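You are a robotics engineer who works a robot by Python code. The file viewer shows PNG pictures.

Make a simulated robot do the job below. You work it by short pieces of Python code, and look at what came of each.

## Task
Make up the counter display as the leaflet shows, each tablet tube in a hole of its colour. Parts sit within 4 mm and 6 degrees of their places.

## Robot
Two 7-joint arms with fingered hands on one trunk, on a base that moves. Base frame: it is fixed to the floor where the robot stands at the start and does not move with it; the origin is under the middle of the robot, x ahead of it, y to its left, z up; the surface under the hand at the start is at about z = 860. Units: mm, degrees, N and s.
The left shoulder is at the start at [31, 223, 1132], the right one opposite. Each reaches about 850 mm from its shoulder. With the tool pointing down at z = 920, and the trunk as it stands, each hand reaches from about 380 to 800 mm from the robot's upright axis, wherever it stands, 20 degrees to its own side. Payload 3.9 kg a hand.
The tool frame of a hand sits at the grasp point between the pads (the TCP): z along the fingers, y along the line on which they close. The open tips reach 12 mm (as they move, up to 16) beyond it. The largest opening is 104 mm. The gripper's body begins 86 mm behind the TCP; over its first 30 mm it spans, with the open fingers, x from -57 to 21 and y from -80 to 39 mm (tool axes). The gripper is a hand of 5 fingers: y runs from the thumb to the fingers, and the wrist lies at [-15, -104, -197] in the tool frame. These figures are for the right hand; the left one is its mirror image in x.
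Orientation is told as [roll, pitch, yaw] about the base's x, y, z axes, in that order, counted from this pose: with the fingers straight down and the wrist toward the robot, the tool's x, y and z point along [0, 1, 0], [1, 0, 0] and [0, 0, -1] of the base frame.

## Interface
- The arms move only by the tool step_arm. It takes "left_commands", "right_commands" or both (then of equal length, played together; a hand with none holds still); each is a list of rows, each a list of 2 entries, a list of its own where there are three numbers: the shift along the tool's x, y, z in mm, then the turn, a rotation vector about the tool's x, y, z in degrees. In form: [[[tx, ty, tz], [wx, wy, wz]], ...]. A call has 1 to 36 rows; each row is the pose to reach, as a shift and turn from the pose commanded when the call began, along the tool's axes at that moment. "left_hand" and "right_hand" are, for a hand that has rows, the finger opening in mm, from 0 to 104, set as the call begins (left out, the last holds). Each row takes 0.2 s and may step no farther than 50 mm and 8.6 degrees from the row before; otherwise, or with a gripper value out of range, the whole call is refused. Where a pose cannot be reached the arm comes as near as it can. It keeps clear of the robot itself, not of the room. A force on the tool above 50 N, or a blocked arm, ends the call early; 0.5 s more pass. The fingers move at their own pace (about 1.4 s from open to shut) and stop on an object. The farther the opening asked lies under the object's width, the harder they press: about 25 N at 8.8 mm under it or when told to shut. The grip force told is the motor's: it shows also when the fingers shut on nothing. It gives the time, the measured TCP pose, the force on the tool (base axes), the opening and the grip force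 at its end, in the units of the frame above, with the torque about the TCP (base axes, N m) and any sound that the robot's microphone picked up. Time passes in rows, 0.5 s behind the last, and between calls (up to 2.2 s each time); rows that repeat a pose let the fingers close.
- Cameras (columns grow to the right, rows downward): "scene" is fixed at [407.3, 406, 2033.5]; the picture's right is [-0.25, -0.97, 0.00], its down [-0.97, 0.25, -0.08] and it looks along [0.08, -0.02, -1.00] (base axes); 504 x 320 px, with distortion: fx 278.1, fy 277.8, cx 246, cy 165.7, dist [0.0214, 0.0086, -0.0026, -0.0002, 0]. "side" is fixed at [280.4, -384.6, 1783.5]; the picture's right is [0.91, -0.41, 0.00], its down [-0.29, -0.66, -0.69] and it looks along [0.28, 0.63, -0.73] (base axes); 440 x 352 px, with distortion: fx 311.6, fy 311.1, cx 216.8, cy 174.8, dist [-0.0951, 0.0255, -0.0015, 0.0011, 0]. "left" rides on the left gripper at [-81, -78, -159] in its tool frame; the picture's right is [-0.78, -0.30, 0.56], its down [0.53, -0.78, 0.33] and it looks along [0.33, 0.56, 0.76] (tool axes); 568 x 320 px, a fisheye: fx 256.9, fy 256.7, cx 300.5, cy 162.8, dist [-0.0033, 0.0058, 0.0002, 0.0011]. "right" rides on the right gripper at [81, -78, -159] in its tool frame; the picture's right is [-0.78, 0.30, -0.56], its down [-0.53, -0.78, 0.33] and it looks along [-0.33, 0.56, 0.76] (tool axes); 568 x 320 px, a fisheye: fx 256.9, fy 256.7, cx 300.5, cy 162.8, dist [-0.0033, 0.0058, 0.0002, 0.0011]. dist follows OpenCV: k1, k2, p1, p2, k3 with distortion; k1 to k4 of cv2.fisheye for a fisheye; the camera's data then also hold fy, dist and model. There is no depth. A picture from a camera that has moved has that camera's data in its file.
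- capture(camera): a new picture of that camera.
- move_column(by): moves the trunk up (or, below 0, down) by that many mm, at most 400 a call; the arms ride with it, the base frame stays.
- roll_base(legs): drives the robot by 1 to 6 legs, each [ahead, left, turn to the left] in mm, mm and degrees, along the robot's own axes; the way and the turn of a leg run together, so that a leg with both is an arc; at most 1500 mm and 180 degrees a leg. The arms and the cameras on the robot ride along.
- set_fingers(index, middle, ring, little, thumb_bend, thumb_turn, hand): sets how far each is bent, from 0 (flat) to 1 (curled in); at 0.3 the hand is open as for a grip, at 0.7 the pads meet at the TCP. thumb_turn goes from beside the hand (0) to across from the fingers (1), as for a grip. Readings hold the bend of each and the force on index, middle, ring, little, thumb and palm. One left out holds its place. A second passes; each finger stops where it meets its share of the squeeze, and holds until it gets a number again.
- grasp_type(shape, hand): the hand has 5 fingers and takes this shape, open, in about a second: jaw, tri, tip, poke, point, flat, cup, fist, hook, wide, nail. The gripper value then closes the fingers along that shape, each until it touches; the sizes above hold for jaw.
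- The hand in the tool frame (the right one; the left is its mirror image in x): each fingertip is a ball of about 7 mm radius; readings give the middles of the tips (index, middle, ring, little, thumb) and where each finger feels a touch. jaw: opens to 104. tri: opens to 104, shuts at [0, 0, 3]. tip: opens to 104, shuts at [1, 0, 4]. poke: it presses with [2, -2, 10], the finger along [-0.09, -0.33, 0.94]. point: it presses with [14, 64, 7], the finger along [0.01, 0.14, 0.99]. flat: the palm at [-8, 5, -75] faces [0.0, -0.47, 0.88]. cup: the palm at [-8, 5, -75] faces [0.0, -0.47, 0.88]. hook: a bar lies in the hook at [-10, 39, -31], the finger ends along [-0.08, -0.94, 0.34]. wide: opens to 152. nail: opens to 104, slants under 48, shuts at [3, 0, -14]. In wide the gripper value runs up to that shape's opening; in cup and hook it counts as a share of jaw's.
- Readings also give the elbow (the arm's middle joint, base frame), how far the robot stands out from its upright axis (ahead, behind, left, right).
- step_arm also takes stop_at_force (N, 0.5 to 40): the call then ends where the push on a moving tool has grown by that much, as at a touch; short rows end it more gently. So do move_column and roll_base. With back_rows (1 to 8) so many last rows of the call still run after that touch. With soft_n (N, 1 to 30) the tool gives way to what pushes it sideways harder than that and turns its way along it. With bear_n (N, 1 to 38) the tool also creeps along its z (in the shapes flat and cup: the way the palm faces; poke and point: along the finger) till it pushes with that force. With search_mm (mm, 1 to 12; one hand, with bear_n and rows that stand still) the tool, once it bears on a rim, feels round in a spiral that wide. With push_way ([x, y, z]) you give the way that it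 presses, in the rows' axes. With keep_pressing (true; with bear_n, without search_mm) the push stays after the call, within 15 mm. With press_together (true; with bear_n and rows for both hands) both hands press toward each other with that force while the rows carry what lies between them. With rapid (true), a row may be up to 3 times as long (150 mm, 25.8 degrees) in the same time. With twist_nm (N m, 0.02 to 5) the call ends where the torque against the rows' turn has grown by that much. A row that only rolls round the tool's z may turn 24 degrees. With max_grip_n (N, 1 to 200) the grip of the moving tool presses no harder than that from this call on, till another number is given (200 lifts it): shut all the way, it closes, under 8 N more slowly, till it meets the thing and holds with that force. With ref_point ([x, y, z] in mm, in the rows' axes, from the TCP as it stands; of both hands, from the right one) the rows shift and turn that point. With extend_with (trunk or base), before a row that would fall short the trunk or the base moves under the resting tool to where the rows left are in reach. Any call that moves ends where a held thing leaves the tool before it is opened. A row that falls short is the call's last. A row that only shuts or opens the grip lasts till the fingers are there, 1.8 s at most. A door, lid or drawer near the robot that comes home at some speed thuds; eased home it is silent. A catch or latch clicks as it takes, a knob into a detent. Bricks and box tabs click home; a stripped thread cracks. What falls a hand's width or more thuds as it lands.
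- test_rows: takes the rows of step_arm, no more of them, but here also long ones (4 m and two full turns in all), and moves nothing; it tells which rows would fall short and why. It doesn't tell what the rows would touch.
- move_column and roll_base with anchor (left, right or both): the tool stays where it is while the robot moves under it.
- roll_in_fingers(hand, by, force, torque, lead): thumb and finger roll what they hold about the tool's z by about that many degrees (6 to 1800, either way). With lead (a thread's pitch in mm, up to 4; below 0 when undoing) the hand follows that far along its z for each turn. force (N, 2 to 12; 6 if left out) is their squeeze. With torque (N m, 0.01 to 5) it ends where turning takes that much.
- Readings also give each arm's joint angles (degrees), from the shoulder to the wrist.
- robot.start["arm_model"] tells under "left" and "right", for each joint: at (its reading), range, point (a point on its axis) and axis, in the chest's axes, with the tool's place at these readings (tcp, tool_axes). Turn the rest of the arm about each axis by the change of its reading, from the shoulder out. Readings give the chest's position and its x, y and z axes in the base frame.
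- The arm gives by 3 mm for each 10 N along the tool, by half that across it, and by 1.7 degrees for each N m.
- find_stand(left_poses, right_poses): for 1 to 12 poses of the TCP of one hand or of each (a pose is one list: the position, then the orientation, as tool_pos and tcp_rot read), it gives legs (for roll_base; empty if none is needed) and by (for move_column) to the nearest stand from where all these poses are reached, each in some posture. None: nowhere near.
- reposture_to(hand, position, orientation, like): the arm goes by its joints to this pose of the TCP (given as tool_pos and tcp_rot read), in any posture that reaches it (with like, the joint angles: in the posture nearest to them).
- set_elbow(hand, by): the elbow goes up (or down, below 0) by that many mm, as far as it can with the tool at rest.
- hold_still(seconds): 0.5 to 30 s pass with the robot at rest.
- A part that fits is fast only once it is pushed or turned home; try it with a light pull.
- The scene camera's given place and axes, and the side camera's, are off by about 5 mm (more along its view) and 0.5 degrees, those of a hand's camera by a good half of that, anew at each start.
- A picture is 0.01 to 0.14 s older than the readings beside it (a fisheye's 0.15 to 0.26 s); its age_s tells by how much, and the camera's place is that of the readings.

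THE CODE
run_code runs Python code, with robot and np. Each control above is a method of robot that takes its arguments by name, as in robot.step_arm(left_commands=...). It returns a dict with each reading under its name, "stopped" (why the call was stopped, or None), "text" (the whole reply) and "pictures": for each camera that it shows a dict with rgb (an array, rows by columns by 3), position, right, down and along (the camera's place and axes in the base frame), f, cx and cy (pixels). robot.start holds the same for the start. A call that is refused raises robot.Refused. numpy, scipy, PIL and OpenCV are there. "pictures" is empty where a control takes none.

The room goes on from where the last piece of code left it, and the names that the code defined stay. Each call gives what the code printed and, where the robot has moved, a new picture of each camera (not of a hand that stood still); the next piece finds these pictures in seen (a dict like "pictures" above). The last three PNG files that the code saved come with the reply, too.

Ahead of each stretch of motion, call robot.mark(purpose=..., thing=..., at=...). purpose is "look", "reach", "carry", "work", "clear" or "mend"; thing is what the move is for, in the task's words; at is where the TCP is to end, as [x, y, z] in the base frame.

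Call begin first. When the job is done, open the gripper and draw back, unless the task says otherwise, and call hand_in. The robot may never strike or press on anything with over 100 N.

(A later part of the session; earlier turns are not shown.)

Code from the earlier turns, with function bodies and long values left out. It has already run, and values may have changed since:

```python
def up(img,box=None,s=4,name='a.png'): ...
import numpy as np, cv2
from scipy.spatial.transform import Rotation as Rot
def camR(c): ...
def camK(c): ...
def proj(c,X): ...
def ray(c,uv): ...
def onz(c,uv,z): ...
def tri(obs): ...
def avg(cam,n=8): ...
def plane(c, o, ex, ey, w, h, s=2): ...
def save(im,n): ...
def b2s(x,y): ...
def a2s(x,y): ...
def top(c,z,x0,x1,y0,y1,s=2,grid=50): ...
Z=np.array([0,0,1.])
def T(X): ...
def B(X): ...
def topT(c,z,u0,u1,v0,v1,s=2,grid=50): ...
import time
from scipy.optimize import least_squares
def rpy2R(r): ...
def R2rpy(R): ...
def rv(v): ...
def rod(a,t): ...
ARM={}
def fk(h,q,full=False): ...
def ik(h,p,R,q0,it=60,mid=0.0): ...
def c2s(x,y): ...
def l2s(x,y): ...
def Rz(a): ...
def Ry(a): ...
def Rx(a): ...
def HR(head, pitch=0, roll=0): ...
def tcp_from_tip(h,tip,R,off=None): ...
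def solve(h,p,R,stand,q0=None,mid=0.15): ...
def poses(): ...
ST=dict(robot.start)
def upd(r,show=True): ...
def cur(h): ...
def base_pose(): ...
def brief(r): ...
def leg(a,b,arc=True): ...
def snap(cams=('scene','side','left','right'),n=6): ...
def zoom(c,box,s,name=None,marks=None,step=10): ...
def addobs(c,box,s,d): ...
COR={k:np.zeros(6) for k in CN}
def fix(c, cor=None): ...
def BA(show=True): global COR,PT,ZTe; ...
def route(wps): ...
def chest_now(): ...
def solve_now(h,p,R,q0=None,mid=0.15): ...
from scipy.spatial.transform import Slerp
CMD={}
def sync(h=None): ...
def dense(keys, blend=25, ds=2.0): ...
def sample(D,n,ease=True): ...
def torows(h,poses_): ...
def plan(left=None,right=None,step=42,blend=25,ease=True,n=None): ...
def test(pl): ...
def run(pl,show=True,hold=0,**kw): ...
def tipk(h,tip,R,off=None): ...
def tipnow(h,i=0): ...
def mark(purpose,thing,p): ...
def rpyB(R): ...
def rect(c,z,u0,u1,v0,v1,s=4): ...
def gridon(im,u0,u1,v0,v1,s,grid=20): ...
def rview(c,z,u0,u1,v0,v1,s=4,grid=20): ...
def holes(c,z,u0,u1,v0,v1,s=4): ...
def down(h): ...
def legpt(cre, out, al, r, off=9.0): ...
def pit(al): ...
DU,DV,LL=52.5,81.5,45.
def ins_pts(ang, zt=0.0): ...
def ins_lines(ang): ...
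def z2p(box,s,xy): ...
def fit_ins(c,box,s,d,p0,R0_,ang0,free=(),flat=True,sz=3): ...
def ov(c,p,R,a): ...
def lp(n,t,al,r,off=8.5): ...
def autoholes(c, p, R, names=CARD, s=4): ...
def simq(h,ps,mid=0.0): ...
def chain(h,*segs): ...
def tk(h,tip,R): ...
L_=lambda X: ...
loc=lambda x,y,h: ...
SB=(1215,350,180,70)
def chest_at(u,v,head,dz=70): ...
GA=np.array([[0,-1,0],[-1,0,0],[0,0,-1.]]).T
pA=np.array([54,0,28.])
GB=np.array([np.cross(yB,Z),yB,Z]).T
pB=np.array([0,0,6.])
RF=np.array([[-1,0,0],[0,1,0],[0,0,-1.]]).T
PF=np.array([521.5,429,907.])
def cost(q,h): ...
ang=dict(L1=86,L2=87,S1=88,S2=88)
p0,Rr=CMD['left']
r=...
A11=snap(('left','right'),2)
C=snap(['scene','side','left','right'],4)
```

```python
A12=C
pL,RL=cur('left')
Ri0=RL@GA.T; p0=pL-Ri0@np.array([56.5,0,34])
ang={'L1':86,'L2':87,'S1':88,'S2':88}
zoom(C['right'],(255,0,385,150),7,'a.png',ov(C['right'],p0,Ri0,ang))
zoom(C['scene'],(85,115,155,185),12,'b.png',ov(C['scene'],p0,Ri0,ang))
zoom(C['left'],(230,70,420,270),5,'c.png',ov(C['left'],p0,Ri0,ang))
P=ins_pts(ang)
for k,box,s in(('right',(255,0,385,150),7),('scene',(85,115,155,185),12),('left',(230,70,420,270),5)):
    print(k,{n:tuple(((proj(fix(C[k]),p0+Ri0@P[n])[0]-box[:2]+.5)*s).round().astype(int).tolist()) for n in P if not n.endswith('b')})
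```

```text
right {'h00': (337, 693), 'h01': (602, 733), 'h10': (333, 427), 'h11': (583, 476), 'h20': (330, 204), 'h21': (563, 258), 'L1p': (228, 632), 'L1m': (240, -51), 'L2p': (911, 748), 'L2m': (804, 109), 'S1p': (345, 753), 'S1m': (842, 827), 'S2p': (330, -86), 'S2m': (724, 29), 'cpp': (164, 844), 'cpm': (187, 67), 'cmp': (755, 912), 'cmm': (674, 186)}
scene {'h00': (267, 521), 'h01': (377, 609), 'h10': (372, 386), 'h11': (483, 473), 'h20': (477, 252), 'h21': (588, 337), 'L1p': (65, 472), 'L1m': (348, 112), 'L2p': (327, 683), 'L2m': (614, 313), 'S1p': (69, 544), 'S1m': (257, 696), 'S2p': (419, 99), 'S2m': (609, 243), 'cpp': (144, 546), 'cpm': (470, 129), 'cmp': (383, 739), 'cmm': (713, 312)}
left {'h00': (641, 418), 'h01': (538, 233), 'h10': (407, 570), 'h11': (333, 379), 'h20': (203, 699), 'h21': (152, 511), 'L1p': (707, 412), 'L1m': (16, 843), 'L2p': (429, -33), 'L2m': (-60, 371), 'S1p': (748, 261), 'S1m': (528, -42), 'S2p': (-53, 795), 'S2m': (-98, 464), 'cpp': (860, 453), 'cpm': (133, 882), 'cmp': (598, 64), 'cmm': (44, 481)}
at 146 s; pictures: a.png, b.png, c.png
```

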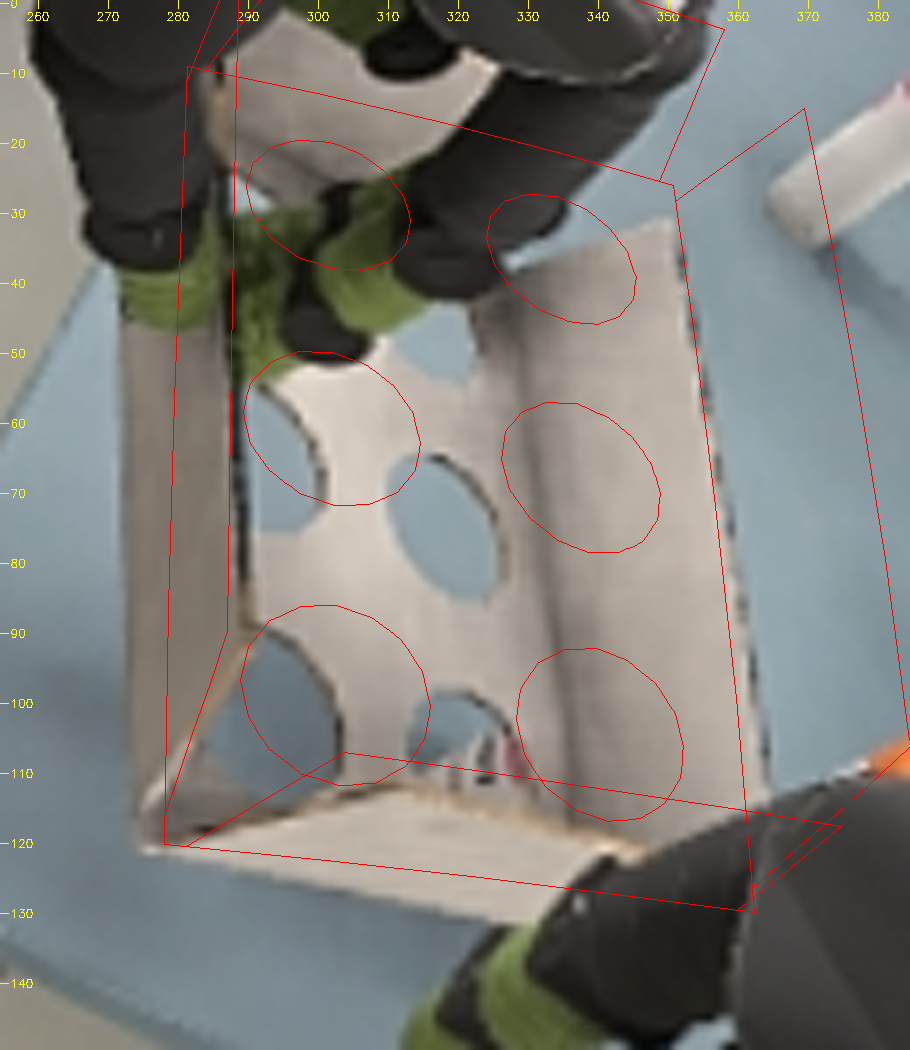

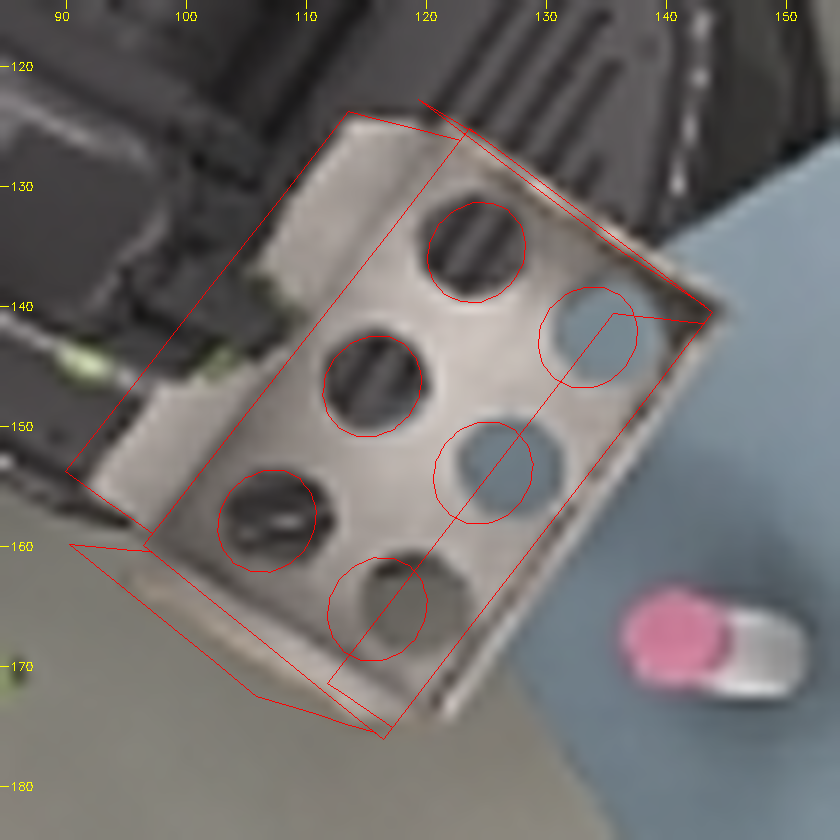

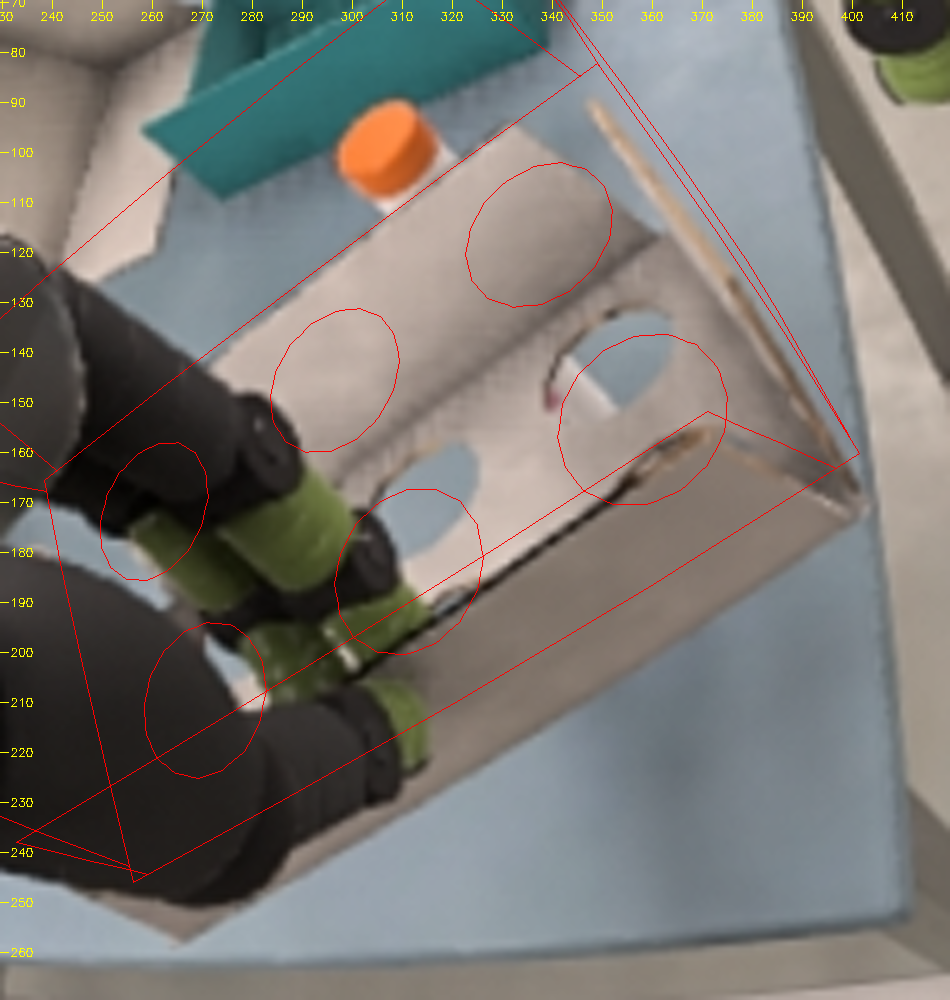

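```python
def fit_multi(obs,p0,R0_,ang0,free=(),w=None):
    cfs=[fix(o[0]) for o in obs]
    def unp(x):
        a=dict(ang0);a.update(zip(free,x[6:]));return p0+x[:3],rv(x[3:6])@R0_,a
    def f(x,raw=False):
        p,R,a=unp(x);P=ins_pts(a);r=[]
        for cf,(c,box,s,d) in zip(cfs,obs):
            r.append(np.concatenate([(proj(cf,p+R@P[n])[0]-z2p(box,s,xy))/.7 for n,xy in d.items()]))
        if raw: return r
        r.append((x[6:]-[ang0[k] for k in free])/30)
        return np.concatenate(r)
    so=least_squares(f,np.r_[np.zeros(6),[ang0[k] for k in free]],loss='soft_l1');p,R,a=unp(so.x)
    print('p',p.round(1),'ypr',Rot.from_matrix(R).as_euler('ZYX',degrees=True).round(1),{k:round(float(v),1) for k,v in a.items()},'rms',[round(float(np.sqrt(np.mean(r**2))*.7),2) for r in f(so.x,True)])
    return p,R,a
obs=[(C['scene'],(85,115,155,185),12,{'h00':(277,520),'h01':(415,603),'h10':(375,381),'h11':(511,468),'h20':(471,247),'h21':(606,333),'L1p':(88,482),'L1m':(346,120),'L2p':(448,718)}),
(C['right'],(255,0,385,150),7,{'h11':(447,528),'L1p':(250,628),'L2m':(676,216),'L2p':(772,800),'S1p':(400,788),'S1m':(650,855),'cpp':(135,843)}),
(C['left'],(230,70,420,270),5,{'h01':(611,365),'h11':(421,502),'L1p':(708,427),'L2p':(513,123),'S1m':(592,102),'cpp':(870,510)})]
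pi_,Ri_,a_=fit_multi(obs,p0,Ri0,ang,free=('L1','L2','S1'))
for k,box,s,nm in(('right',(255,0,385,150),7,'a.png'),('scene',(85,115,155,185),12,'b.png'),('left',(230,70,420,270),5,'c.png')):
    zoom(C[k],box,s,nm,ov(C[k],pi_,Ri_,a_))
GA2=Ri_.T@RL; pA2=Ri_.T@(pL-pi_); print(GA2,pA2)
```

```text
p [907.9 558.9 980.4] ypr [ 23.3 -13.1  -0.6] {'L1': 72.4, 'L2': 84.3, 'S1': 88.3, 'S2': 88.0} rms [0.93, 3.03, 1.08]
[[-0.05 -0.92 -0.38]
 [-1.    0.05  0.02]
 [ 0.    0.39 -0.92]] [63.41  1.46 37.64]
at 146 s; pictures: a.png, b.png, c.png
```

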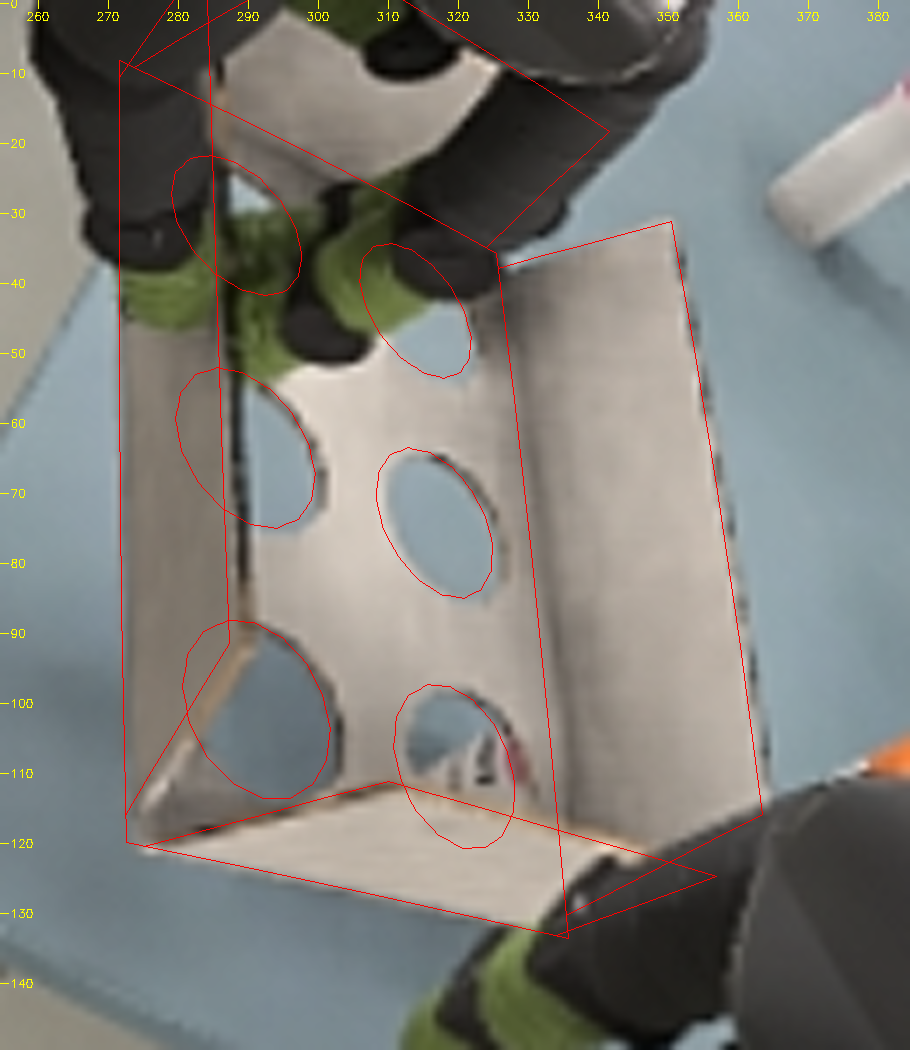

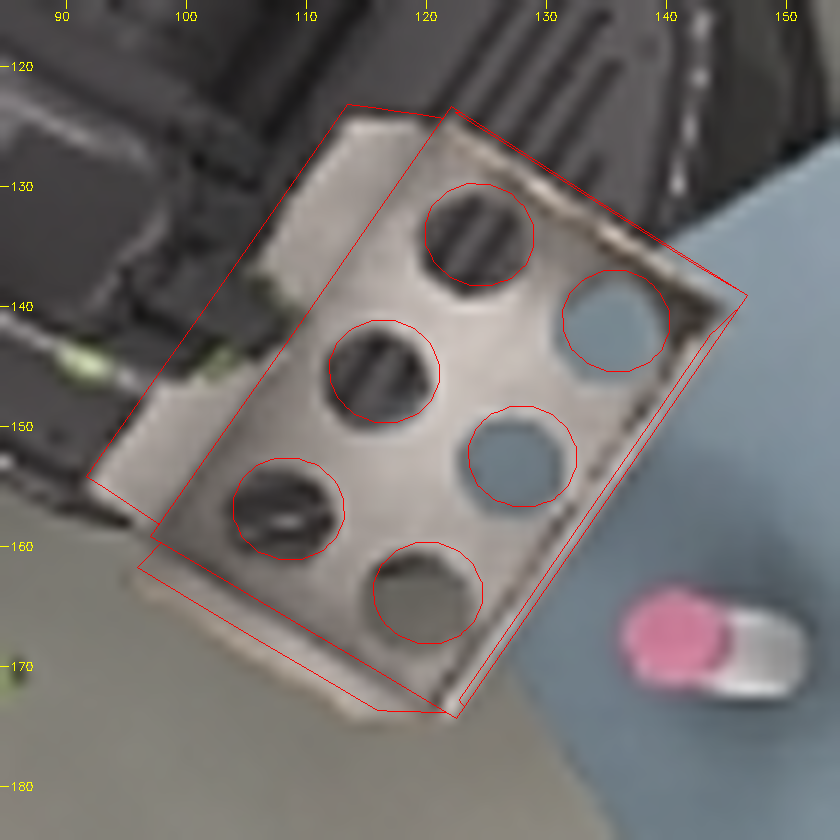

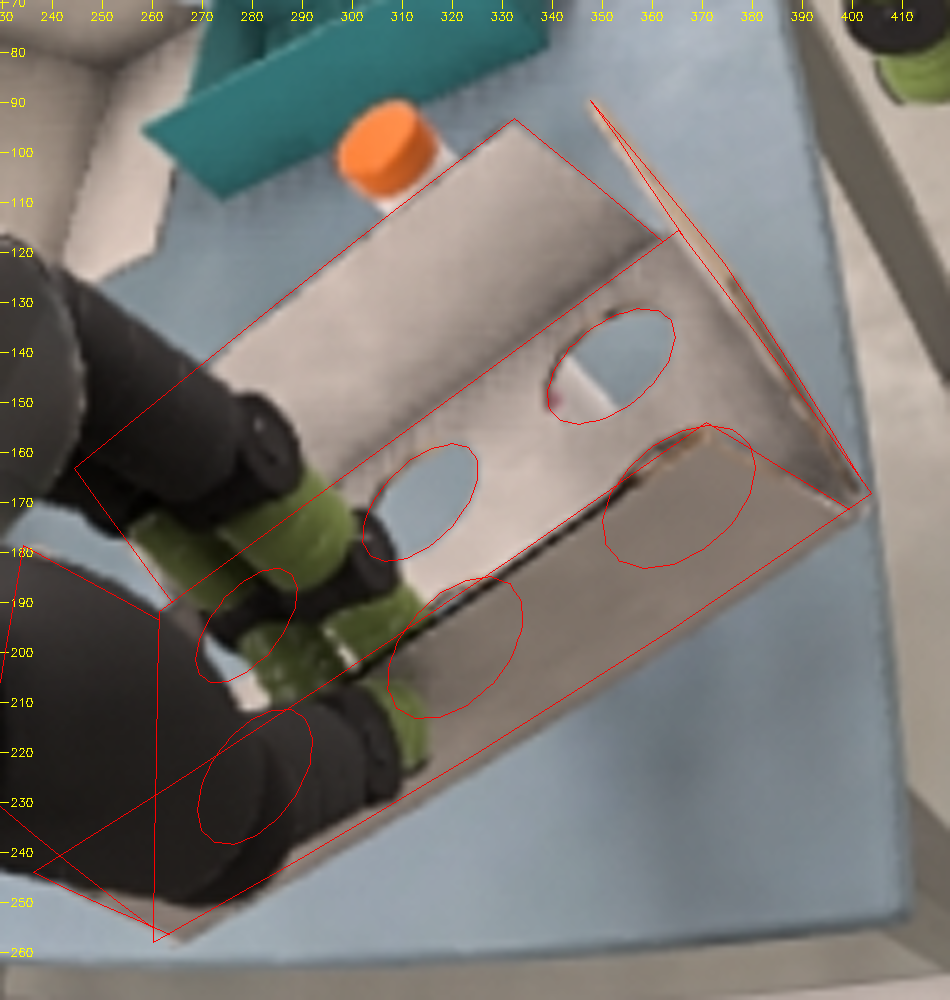

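```python
sync()
# insert frame in the left tool once the hinge is unloaded (L1 back to 83 deg)
def hinge_adjust(G,p,d):
    hp_=np.array([DU,0,0]); Rh=Ry(-d)
    return Rh@G, hp_+Rh@(p-hp_)
GA3,pA3=hinge_adjust(GA2,pA2,11); print(GA3,pA3)
bu,bv,bh=base_pose()
def toNow(p,R):  # pose given for stand (1215,350,180) -> present stand
    Q=Rz(bh-180); return np.array([bu,bv,0])+Q@(np.array(p,float)-[1215,350,0]),Q@R
def hand_over(phi,tilt,yaw,c):
    Xl=np.array([np.cos(np.radians(phi)),0,-np.sin(np.radians(phi))]);Zl=np.array([0,-1.,0])
    return toNow(c,Rz(yaw)@Rx(tilt)@np.c_[Xl,np.cross(Zl,Xl),Zl])
def marg(h,Q):
    m=ARM[h]['rg'];q=Q[:,:7]
    return min(np.minimum(q-m[:,0],m[:,1]-q).min(),(-q[:,5]-10).min())-10*Q[:,7].max()-10*Q[:,8].max()
res=[]
t0=time.time()
for phi in(10,30,50,70,90):
  for tilt in(-30,-10,10):
    for yaw in(-15,8,30):
        c,Ri=hand_over(phi,tilt,yaw,[722,340,1190])
        a=plan(left=[(c+Ri@pA3,Ri@GA3)],n=10,ease=False)['left'];b=plan(right=[(c+Ri@pB,Ri@GB)],n=10,ease=False)['right']
        Qa=simq('left',a,.1);Qb=simq('right',b,.1)
        res.append((min(marg('left',Qa),marg('right',Qb)),phi,tilt,yaw,marg('left',Qa),marg('right',Qb),Qa[-1,:7].round(),Qb[-1,:7].round()))
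res.sort(key=lambda x:-x[0])
for x in res[:14]: print(np.round(x[:6]),x[6],x[7])
print(time.time()-t0)
```

```text
[[-0.05 -0.98 -0.2 ]
 [-1.    0.05  0.02]
 [-0.01  0.2  -0.98]] [56.03  1.46 39.03]
[ 18.  30. -30. -15.  18.  20.] [ 44.  46. -28. 111. 110. -37.  10.] [ 54.  35. -45. 109.  92. -38. 152.]
[ 17.  10. -30. -15.  21.  17.] [ 61.  56. -44. 120.  86. -36.  58.] [ 57.  34. -44. 101. 114. -47. 149.]
[ 13.  50. -30. -15.  13.  22.] [ 39.  27. -12.  97. 118. -59. -21.] [ 42.  25. -32. 115.  63. -45. 150.]
[ 10.  30. -30.   8.  10.  15.] [ 41.  50. -34. 134.  35. -35.  81.] [ 57.  26. -38.  88. 119. -66. 122.]
[ 9. 10. 10.  8.  9. 15.] [ 10.  16. -18. 134.  21. -29.  93.] [ 92.  25. -68.  73. 123. -88. 145.]
[  9.  70. -30. -15.   9.  24.] [ 45.  16.  -8.  78. 123. -79. -46.] [ 31.  12. -23. 119.  45. -47. 134.]
[  8.  30. -10.   8.   8.  21.] [ 20.  35. -24. 130.  25. -18.  81.] [ 74.  31. -52.  87. 116. -70. 130.]
[  8.  10. -10. -15.  10.   8.] [ 44.  54. -37. 119.  97. -20.  51.] [ 77.  38. -61.  99. 113. -55. 164.]
[  5.  10. -10.   8.   5.  11.] [ 27.  30. -22. 139.  25. -50.  97.] [ 77.  27. -55.  76. 126. -82. 138.]
[  5.  30. -10. -15.   5.   7.] [ 27.  28. -13. 110. 112. -39.   4.] [ 73.  38. -57. 107.  92. -52. 165.]
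[  4.  50. -30.  30.   4.  12.] [ 31.  39. -35. 140.  -0. -41.  81.] [ 59.  18. -34.  72. 123. -81.  95.]
[  4.  30. -10.  30.   4.   9.] [ 14.  15. -32. 139. -23. -42.  94.] [ 79.  19. -52.  61. 124. -95. 108.]
[  3.  10. -30.   8.   6.   3.] [ 55.  44. -38. 138.  36. -64. 103.] [ 62.  22. -40.  77. 129. -78. 130.]
[ 2. 10. 10. 30.  5.  2.] [  4.  -2. -32. 137. -35. -38. 112.] [  94.   11.  -66.   48.  123. -110.  120.]
15.282931804656982
at 146 s; pictures: none, as the robot has not moved
```

```python
RFB=RF@GB; pFB=PF+RF@pB
def rows_of(h,ps): return torows(h,ps)
for phi,tilt,yaw in [(30,-30,-15),(50,-30,-15),(40,-20,0),(55,-20,0),(69,-9,8),(20,-20,-10),(50,-10,-10),(70,-20,-5)]:
    c,Ri=hand_over(phi,tilt,yaw,[722,340,1190])
    a=plan(left=[(c+Ri@pA3,Ri@GA3)],n=18,ease=False)['left']
    pre=c+Ri@np.array([0,0,-90.])
    b=plan(right=[(pre,Ri@GB)],n=18,ease=False)['right']
    r1=robot.test_rows(left_commands=torows('left',a),right_commands=torows('right',b))
    pf,Rf=toNow(pFB+[0,0,70+100],RFB)
    b2=chain('right',([(pre,Ri@GB)],dict(n=14,ease=False)),([(c+Ri@pB,Ri@GB)],dict(n=2,ease=False)),([(pf,Rf)],dict(n=18,ease=False)))
    r2=robot.test_rows(right_commands=torows('right',b2))
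    print((phi,tilt,yaw),r1['text'][:400],'\n   ',r2['text'][:400])
print(r1.keys())
```

```text
(30, -30, -15) every row is in reach
left fingertips at the last pose, as now bent (base frame): [[789.0, 819.0, 1193.0], [785.0, 808.0, 1181.0], [827.0, 751.0, 1190.0], [828.0, 741.0, 1182.0], [797.0, 816.0, 1180.0]]
right fingertips at the last pose, as now bent (base frame): [[703.0, 870.0, 1096.0], [681.0, 941.0, 1125.0], [691.0, 956.0, 1122.0], [699.0, 967.0, 1119.0], [684.0, 927.0, 1197.0]] 
    right hand would fall short: row 26, 27, 28, 29, 30, 31, 32, 33, 34 (row 26: the arm is stretched; short by 7.0 mm and 4.0 degrees; no clear posture reaches the last pose from here; it does with the base 100.0 mm ahead and 0.0 to the left; it does with the tool turned by [-27.0, 13.0, 0.0] degrees about the base axes; with extend_with the robot looks for a place from which the rows are in reach)
r
(50, -30, -15) every row is in reach
left fingertips at the last pose, as now bent (base frame): [[785.0, 808.0, 1180.0], [777.0, 797.0, 1171.0], [811.0, 734.0, 1179.0], [807.0, 724.0, 1172.0], [789.0, 802.0, 1166.0]]
right fingertips at the last pose, as now bent (base frame): [[685.0, 863.0, 1101.0], [682.0, 940.0, 1122.0], [693.0, 952.0, 1114.0], [702.0, 960.0, 1107.0], [703.0, 934.0, 1192.0]] 
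    right hand would fall short: row 28, 29, 30, 31, 32, 33, 34 (row 28: the arm is stretched; short by 4.0 mm and 2.0 degrees; no clear posture reaches the last pose from here; it does with the base 100.0 mm ahead and 0.0 to the left; it does with the tool turned by [-27.0, 13.0, 0.0] degrees about the base axes; with extend_with the robot looks for a place from which the rows are in reach)
right fin
(40, -20, 0) every row is in reach
left fingertips at the last pose, as now bent (base frame): [[789.0, 830.0, 1178.0], [785.0, 820.0, 1167.0], [837.0, 771.0, 1162.0], [838.0, 762.0, 1154.0], [795.0, 830.0, 1164.0]]
right fingertips at the last pose, as now bent (base frame): [[676.0, 866.0, 1108.0], [648.0, 931.0, 1145.0], [654.0, 948.0, 1141.0], [660.0, 960.0, 1137.0], [671.0, 916.0, 1214.0]] 
    right hand would fall short: row 26, 27, 28, 29, 30, 31, 32, 33, 34 (row 26: the arm is stretched; short by 5.0 mm and 2.0 degrees; no clear posture reaches the last pose from here; it does with the base 100.0 mm ahead and 0.0 to the left; it does with the tool turned by [-27.0, 13.0, 0.0] degrees about the base axes; with extend_with the robot looks for a place from which the rows are in reach)
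r
(55, -20, 0) every row is in reach
left fingertips at the last pose, as now bent (base frame): [[786.0, 822.0, 1168.0], [779.0, 810.0, 1160.0], [826.0, 757.0, 1155.0], [824.0, 746.0, 1148.0], [789.0, 819.0, 1154.0]]
right fingertips at the last pose, as now bent (base frame): [[664.0, 858.0, 1113.0], [649.0, 930.0, 1143.0], [655.0, 946.0, 1135.0], [660.0, 956.0, 1128.0], [682.0, 924.0, 1208.0]] 
    right hand would fall short: row 28, 29, 30, 31, 32, 33, 34 (row 28: the arm is stretched; short by 11.0 mm and 6.0 degrees; no clear posture reaches the last pose from here; it does with the base 100.0 mm ahead and 0.0 to the left; it does with the tool turned by [-27.0, 13.0, 0.0] degrees about the base axes; with extend_with the robot looks for a place from which the rows are in reach)
right fi
(69, -9, 8) every row is in reach
left fingertips at the last pose, as now bent (base frame): [[777.0, 825.0, 1152.0], [769.0, 812.0, 1146.0], [817.0, 762.0, 1130.0], [814.0, 751.0, 1124.0], [776.0, 821.0, 1137.0]]
right fingertips at the last pose, as now bent (base frame): [[642.0, 849.0, 1136.0], [630.0, 922.0, 1166.0], [633.0, 937.0, 1156.0], [635.0, 947.0, 1147.0], [682.0, 922.0, 1218.0]] 
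    right hand would fall short: row 29, 30, 31, 32, 33, 34 (row 29: the arm is stretched; short by 4.0 mm and 2.0 degrees; no clear posture reaches the last pose from here; it does with the base 100.0 mm ahead and 0.0 to the left; it does with the tool turned by [-27.0, 13.0, 0.0] degrees about the base axes; with extend_with the robot looks for a place from which the rows are in reach)
right fingert
(20, -20, -10) every row is in reach
left fingertips at the last pose, as now bent (base frame): [[790.0, 827.0, 1194.0], [788.0, 820.0, 1180.0], [839.0, 769.0, 1179.0], [841.0, 761.0, 1169.0], [799.0, 829.0, 1182.0]]
right fingertips at the last pose, as now bent (base frame): [[700.0, 886.0, 1106.0], [665.0, 944.0, 1148.0], [673.0, 961.0, 1149.0], [679.0, 973.0, 1149.0], [669.0, 914.0, 1215.0]] 
    right hand would fall short: row 25, 26, 27, 28, 29, 30, 31, 32, 33, 34 (row 25: the arm is stretched; short by 4.0 mm and 2.0 degrees; no clear posture reaches the last pose from here; it does with the base 100.0 mm ahead and 0.0 to the left; it does with the tool turned by [-27.0, 13.0, 0.0] degrees about the base axes; with extend_with the robot looks for a place from which the rows are in reac
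(50, -10, -10) every row is in reach
left fingertips at the last pose, as now bent (base frame): [[783.0, 818.0, 1164.0], [774.0, 809.0, 1154.0], [812.0, 751.0, 1137.0], [808.0, 742.0, 1128.0], [785.0, 817.0, 1149.0]]
right fingertips at the last pose, as now bent (base frame): [[667.0, 882.0, 1124.0], [664.0, 948.0, 1167.0], [672.0, 964.0, 1161.0], [679.0, 975.0, 1156.0], [698.0, 925.0, 1228.0]] 
    right hand would fall short: row 30, 31, 32, 33, 34 (row 30: the arm is stretched; short by 8.0 mm and 5.0 degrees; no clear posture reaches the last pose from here; it does with the base 100.0 mm ahead and 0.0 to the left; it does with the tool turned by [-27.0, 13.0, 0.0] degrees about the base axes; with extend_with the robot looks for a place from which the rows are in reach)
right fingertips 
(70, -20, -5) every row is in reach
left fingertips at the last pose, as now bent (base frame): [[778.0, 808.0, 1161.0], [768.0, 797.0, 1156.0], [804.0, 735.0, 1153.0], [799.0, 725.0, 1148.0], [778.0, 803.0, 1146.0]]
right fingertips at the last pose, as now bent (base frame): [[655.0, 859.0, 1122.0], [658.0, 936.0, 1141.0], [665.0, 949.0, 1129.0], [670.0, 957.0, 1119.0], [702.0, 933.0, 1199.0]] 
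    right hand would fall short: row 30, 31, 32, 33, 34 (row 30: the arm is stretched; short by 9.0 mm and 4.0 degrees; no clear posture reaches the last pose from here; it does with the base 100.0 mm ahead and 0.0 to the left; it does with the tool turned by [-27.0, 13.0, 0.0] degrees about the base axes; with extend_with the robot looks for a place from which the rows are in reach)
right fingertips 
dict_keys(['stopped', 'text', 'every row is in reach', 'left fingertips at the last pose, as now bent (base frame)', 'right fingertips at the last pose, as now bent (base frame)', 'pictures'])
at 149 s; pictures: scene, side
```

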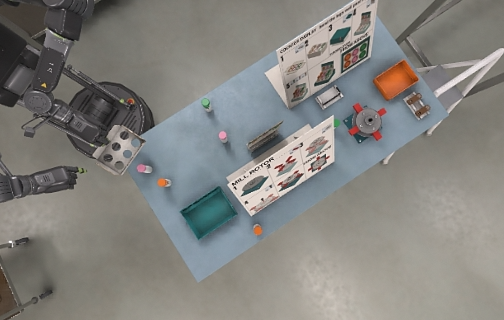

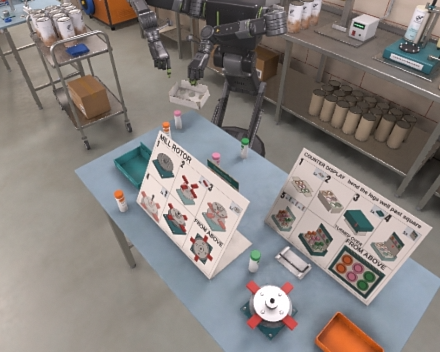

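```python
yB2=np.array([-48.2,-104.4,0]);yB2/=np.linalg.norm(yB2);GB2=np.c_[np.cross(yB2,Z),yB2,Z]
res=[]
for phi in(0,15,30,45,60):
  for tilt in(-30,-15,0,15):
    for yaw in(-20,-5,10):
        c,Ri=hand_over(phi,tilt,yaw,[712,350,1170])
        a=plan(left=[(c+Ri@pA3,Ri@GA3)],n=10,ease=False)['left'];b=plan(right=[(c+Ri@pB,Ri@GB2)],n=10,ease=False)['right']
        Qa=simq('left',a,.1);Qb=simq('right',b,.1)
        res.append((min(marg('left',Qa),marg('right',Qb)),phi,tilt,yaw,marg('left',Qa),marg('right',Qb),Qa[-1,:7].round(),Qb[-1,:7].round()))
res.sort(key=lambda x:-x[0])
for x in res[:16]: print(np.round(x[:6]),x[6],x[7])
```

```text
[ 25.  15. -30. -20.  25.  25.] [ 53.  48. -38. 111. 101. -39.  32.] [ 28.  10. -21. 119.  43. -49. 136.]
[ 23.   0. -30. -20.  25.  23.] [ 64.  51. -46. 115.  87. -44.  62.] [ 35.  20. -27. 116.  56. -48. 149.]
[ 19.  15. -15. -20.  19.  24.] [ 39.  42. -27. 110. 107. -35.  26.] [ 40.  18. -27. 120.  42. -63. 146.]
[ 18.  30. -30. -20.  22.  18.] [ 43.  37. -24. 103. 112. -48.   2.] [ 23.   4. -19. 119.  33. -43. 122.]
[ 17.  15. -30.  -5.  17.  25.] [ 53.  52. -42. 126.  57. -35.  77.] [ 41.  29. -34. 109.  78. -35. 123.]
[16.  0.  0. -5. 16. 29.] [ 28.  37. -23. 128.  50. -34.  94.] [ 73.  37. -56. 104.  88. -59. 143.]
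[ 16.   0. -30.  -5.  16.  30.] [ 62.  49. -44. 128.  55. -54.  96.] [ 46.  31. -38. 105.  94. -40. 126.]
[ 15.   0. -15.  -5.  15.  34.] [ 43.  45. -32. 129.  51. -44.  97.] [ 60.  37. -47. 106.  89. -48. 137.]
[ 13.  15. -15.  -5.  13.  33.] [ 37.  48. -34. 125.  53. -23.  79.] [ 53.  34. -42. 111.  73. -45. 133.]
[13.  0. 15. -5. 13. 27.] [ 18.  29. -20. 125.  53. -23.  90.] [ 86.  34. -64. 101.  88. -70. 145.]
[ 13.   0. -15. -20.  25.  13.] [ 51.  50. -39. 114.  94. -35.  59.] [ 48.  27. -35. 117.  57. -60. 159.]
[ 12.  30. -15.  10.  12.  35.] [ 22.  34. -27. 130.  20. -23.  81.] [ 49.  30. -37. 102.  93. -45.  95.]
[ 12.  45. -30. -20.  18.  12.] [ 41.  25. -14.  92. 117. -63. -20.] [ 18.  -1. -19. 118.  28. -33. 108.]
[ 11.  30. -15. -20.  11.  22.] [ 32.  26. -14. 101. 114. -48.  -1.] [ 33.  12. -24. 122.  30. -60. 131.]
[ 11.  30. -30.  10.  11.  33.] [ 38.  45. -34. 133.  29. -37.  81.] [ 38.  22. -27. 100.  99. -43.  87.]
[10. 15.  0. 10. 10. 34.] [ 13.  20. -21. 133.  16. -30.  90.] [ 68.  35. -50.  98.  96. -59. 111.]
at 149 s; pictures: none, as the robot has not moved
```

```python
c,Ri=hand_over(15,-20,-12,[712,350,1170]);print(c,Ri)
pL,RL=CMD['left'];pR,RR_=CMD['right']
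def mix(Ra,Rb,t): return Slerp([0,1],Rot.from_matrix(np.array([Ra,Rb])))(t).as_matrix()
tl=(c+Ri@pA3,Ri@GA3); tr=(c+Ri@np.array([0,0,-65.]),Ri@GB2)
print('left turn',np.degrees(Rot.from_matrix(tl[1]@RL.T).magnitude()),'right turn',np.degrees(Rot.from_matrix(tr[1]@RR_.T).magnitude()),tl[0],tr[0])
viaL=(pL*.7+tl[0]*.3+[0,0,30],mix(RL,tl[1],.2)); viaR=((pR+tr[0])/2+Rz(bh)@[0,-45,0],mix(RR_,tr[1],.55))
pl=plan(left=[viaL,tl],right=[viaR,tr],step=34,blend=80)
test(pl)
IPT=np.array(list(ins_pts(ang).values()))
def boxdist(X,lo,hi): return np.linalg.norm(np.maximum(0,np.maximum(lo-X,X-hi)),axis=1).min()
for (p,R),(p2,R2) in zip(pl['left'],pl['right']):
    Ri_=R@GA3.T;X=p+(IPT-pA3)@Ri_.T
    print(X[:,2].min().round(),boxdist((X-p2)@R2,np.array([-58,-68,-129]),np.array([24,65,10])).round(),end=' | ')
print()
pc,Rc=toNow([735,500,1130],HR(215))
b2=chain('right',([viaR,tr],dict(n=16,ease=False)),([(c+Ri@pB,Ri@GB2)],dict(n=2,ease=False)),([(pc,Rc)],dict(n=16,ease=False)))
test({'right':b2})
```

```text
[ 945.49  552.62 1170.  ] [[ 0.96  0.18  0.2 ]
 [ 0.12  0.38 -0.92]
 [-0.24  0.91  0.34]]
left turn 74.63973532215176 right turn 148.16210709254068 [1007.58  524.18 1171.05] [ 932.32  612.26 1147.77]
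27 rows: every row is in reach
left fingertips at the last pose, as now bent (base frame): [[775.0, 827.0, 1178.0], [775.0, 820.0, 1164.0], [825.0, 769.0, 1164.0], [828.0, 762.0, 1153.0], [785.0, 830.0, 1167.0]]
right fingertips at the last pose, as now bent (base frame): [[662.0, 849.0, 1107.0], [670.0, 925.0, 1130.0], [679.0, 937.0, 1119.0], [685.0, 945.0, 1111.0], [709.0, 915.0, 1191.0]]
993.0 29.0 | 1001.0 28.0 | 1012.0 31.0 | 1021.0 36.0 | 1027.0 39.0 | 1032.0 44.0 | 1037.0 51.0 | 1042.0 56.0 | 1044.0 54.0 | 1046.0 54.0 | 1047.0 56.0 | 1048.0 60.0 | 1049.0 65.0 | 1051.0 69.0 | 1052.0 73.0 | 1054.0 77.0 | 1056.0 79.0 | 1058.0 78.0 | 1060.0 76.0 | 1063.0 74.0 | 1066.0 72.0 | 1069.0 69.0 | 1072.0 67.0 | 1076.0 64.0 | 1080.0 59.0 | 1082.0 56.0 | 1083.0 55.0 | 
34 rows: every row is in reach
right fingertips at the last pose, as now bent (base frame): [[618.0, 899.0, 1129.0], [621.0, 961.0, 1178.0], [606.0, 967.0, 1187.0], [595.0, 970.0, 1193.0], [641.0, 1013.0, 1130.0]]
at 151 s; pictures: scene, side
```

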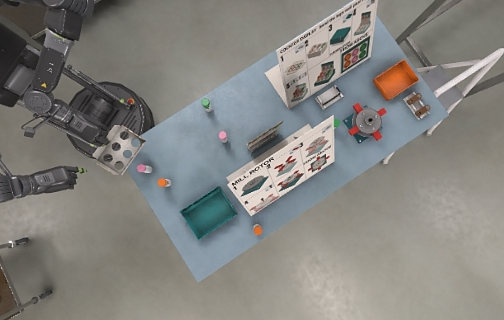

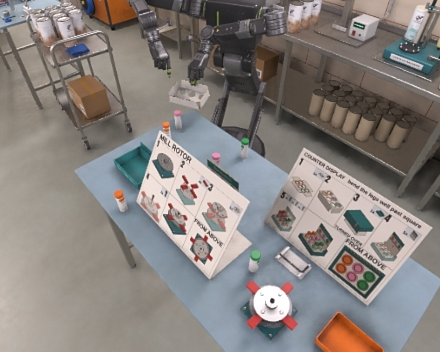

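```python
mark('carry','insert (turn it over for the other hand)',tl[0])
r=run(pl,right_hand=92)
print(ST['right_fingertips'],ST['right_width'],ST['right_bend'],ST['left_touch'])
A13=C=snap(['scene','side','left','right'],4)
pL,RL=cur('left');Ri0=RL@GA3.T;p0=pL-Ri0@pA3
ang={'L1':83,'L2':85,'S1':88,'S2':88}
zoom(C['right'],(100,0,460,320),3,'a.png',ov(C['right'],p0,Ri0,ang),step=20)
zoom(C['left'],(180,0,520,320),3,'b.png',ov(C['left'],p0,Ri0,ang),step=20)
save(np.hstack([zoom(C['scene'],(20,70,180,230),4,None,ov(C['scene'],p0,Ri0,ang),step=20),zoom(C['side'],(110,0,270,160),4,None,ov(C['side'],p0,Ri0,ang),step=20)]),'c.png')
```

```text
t=157.6 stopped=None base=[1403.4  760.8 -155.6]
left p=[1008.2  523.4 1170.1] hpr=[-162.4  -20.9  -73.1] F=[-0.1  1.1 -0.4] w=0.0 ff=[4.7, 4.4, 0.1, 0.1, 9.2, 0.1] q=[ 81.  62. -84. 119.  44.  -0. 104.]
right p=[ 935.1  610.1 1149.4] hpr=[-145.    46.2  119.2] F=[0.5 0.5 0.8] w=96.0 ff=[0.1, 0.0, 0.0, 0.0, 0.1, 0.0] q=[  98.   58. -108.  118.  141.    6.   89.]
left_touch: [[-7.9, 0.7, 3.1], [9.0, 0.2, 3.1], -, -, [-0.2, -1.8, 3.1]]
left joints allow a turn about the tool's z of: [350.0, -180.0]
right joints allow a turn about the tool's z of: [120.0, -360.0]
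[[0.4, 53.7, 3.9], [-9.5, -3.9, -48.1], [-25.0, -7.4, -56.0], [-37.5, -8.2, -62.0], [0.4, -53.9, 3.3]] 96.0 [0.34, 0.93, 0.95, 0.96, 0.32, 0.97] [[-7.9, 0.7, 3.1], [9.0, 0.2, 3.1], None, None, [-0.2, -1.8, 3.1]]
at 158 s; pictures: scene, right, left, side, a.png, b.png, c.png
```

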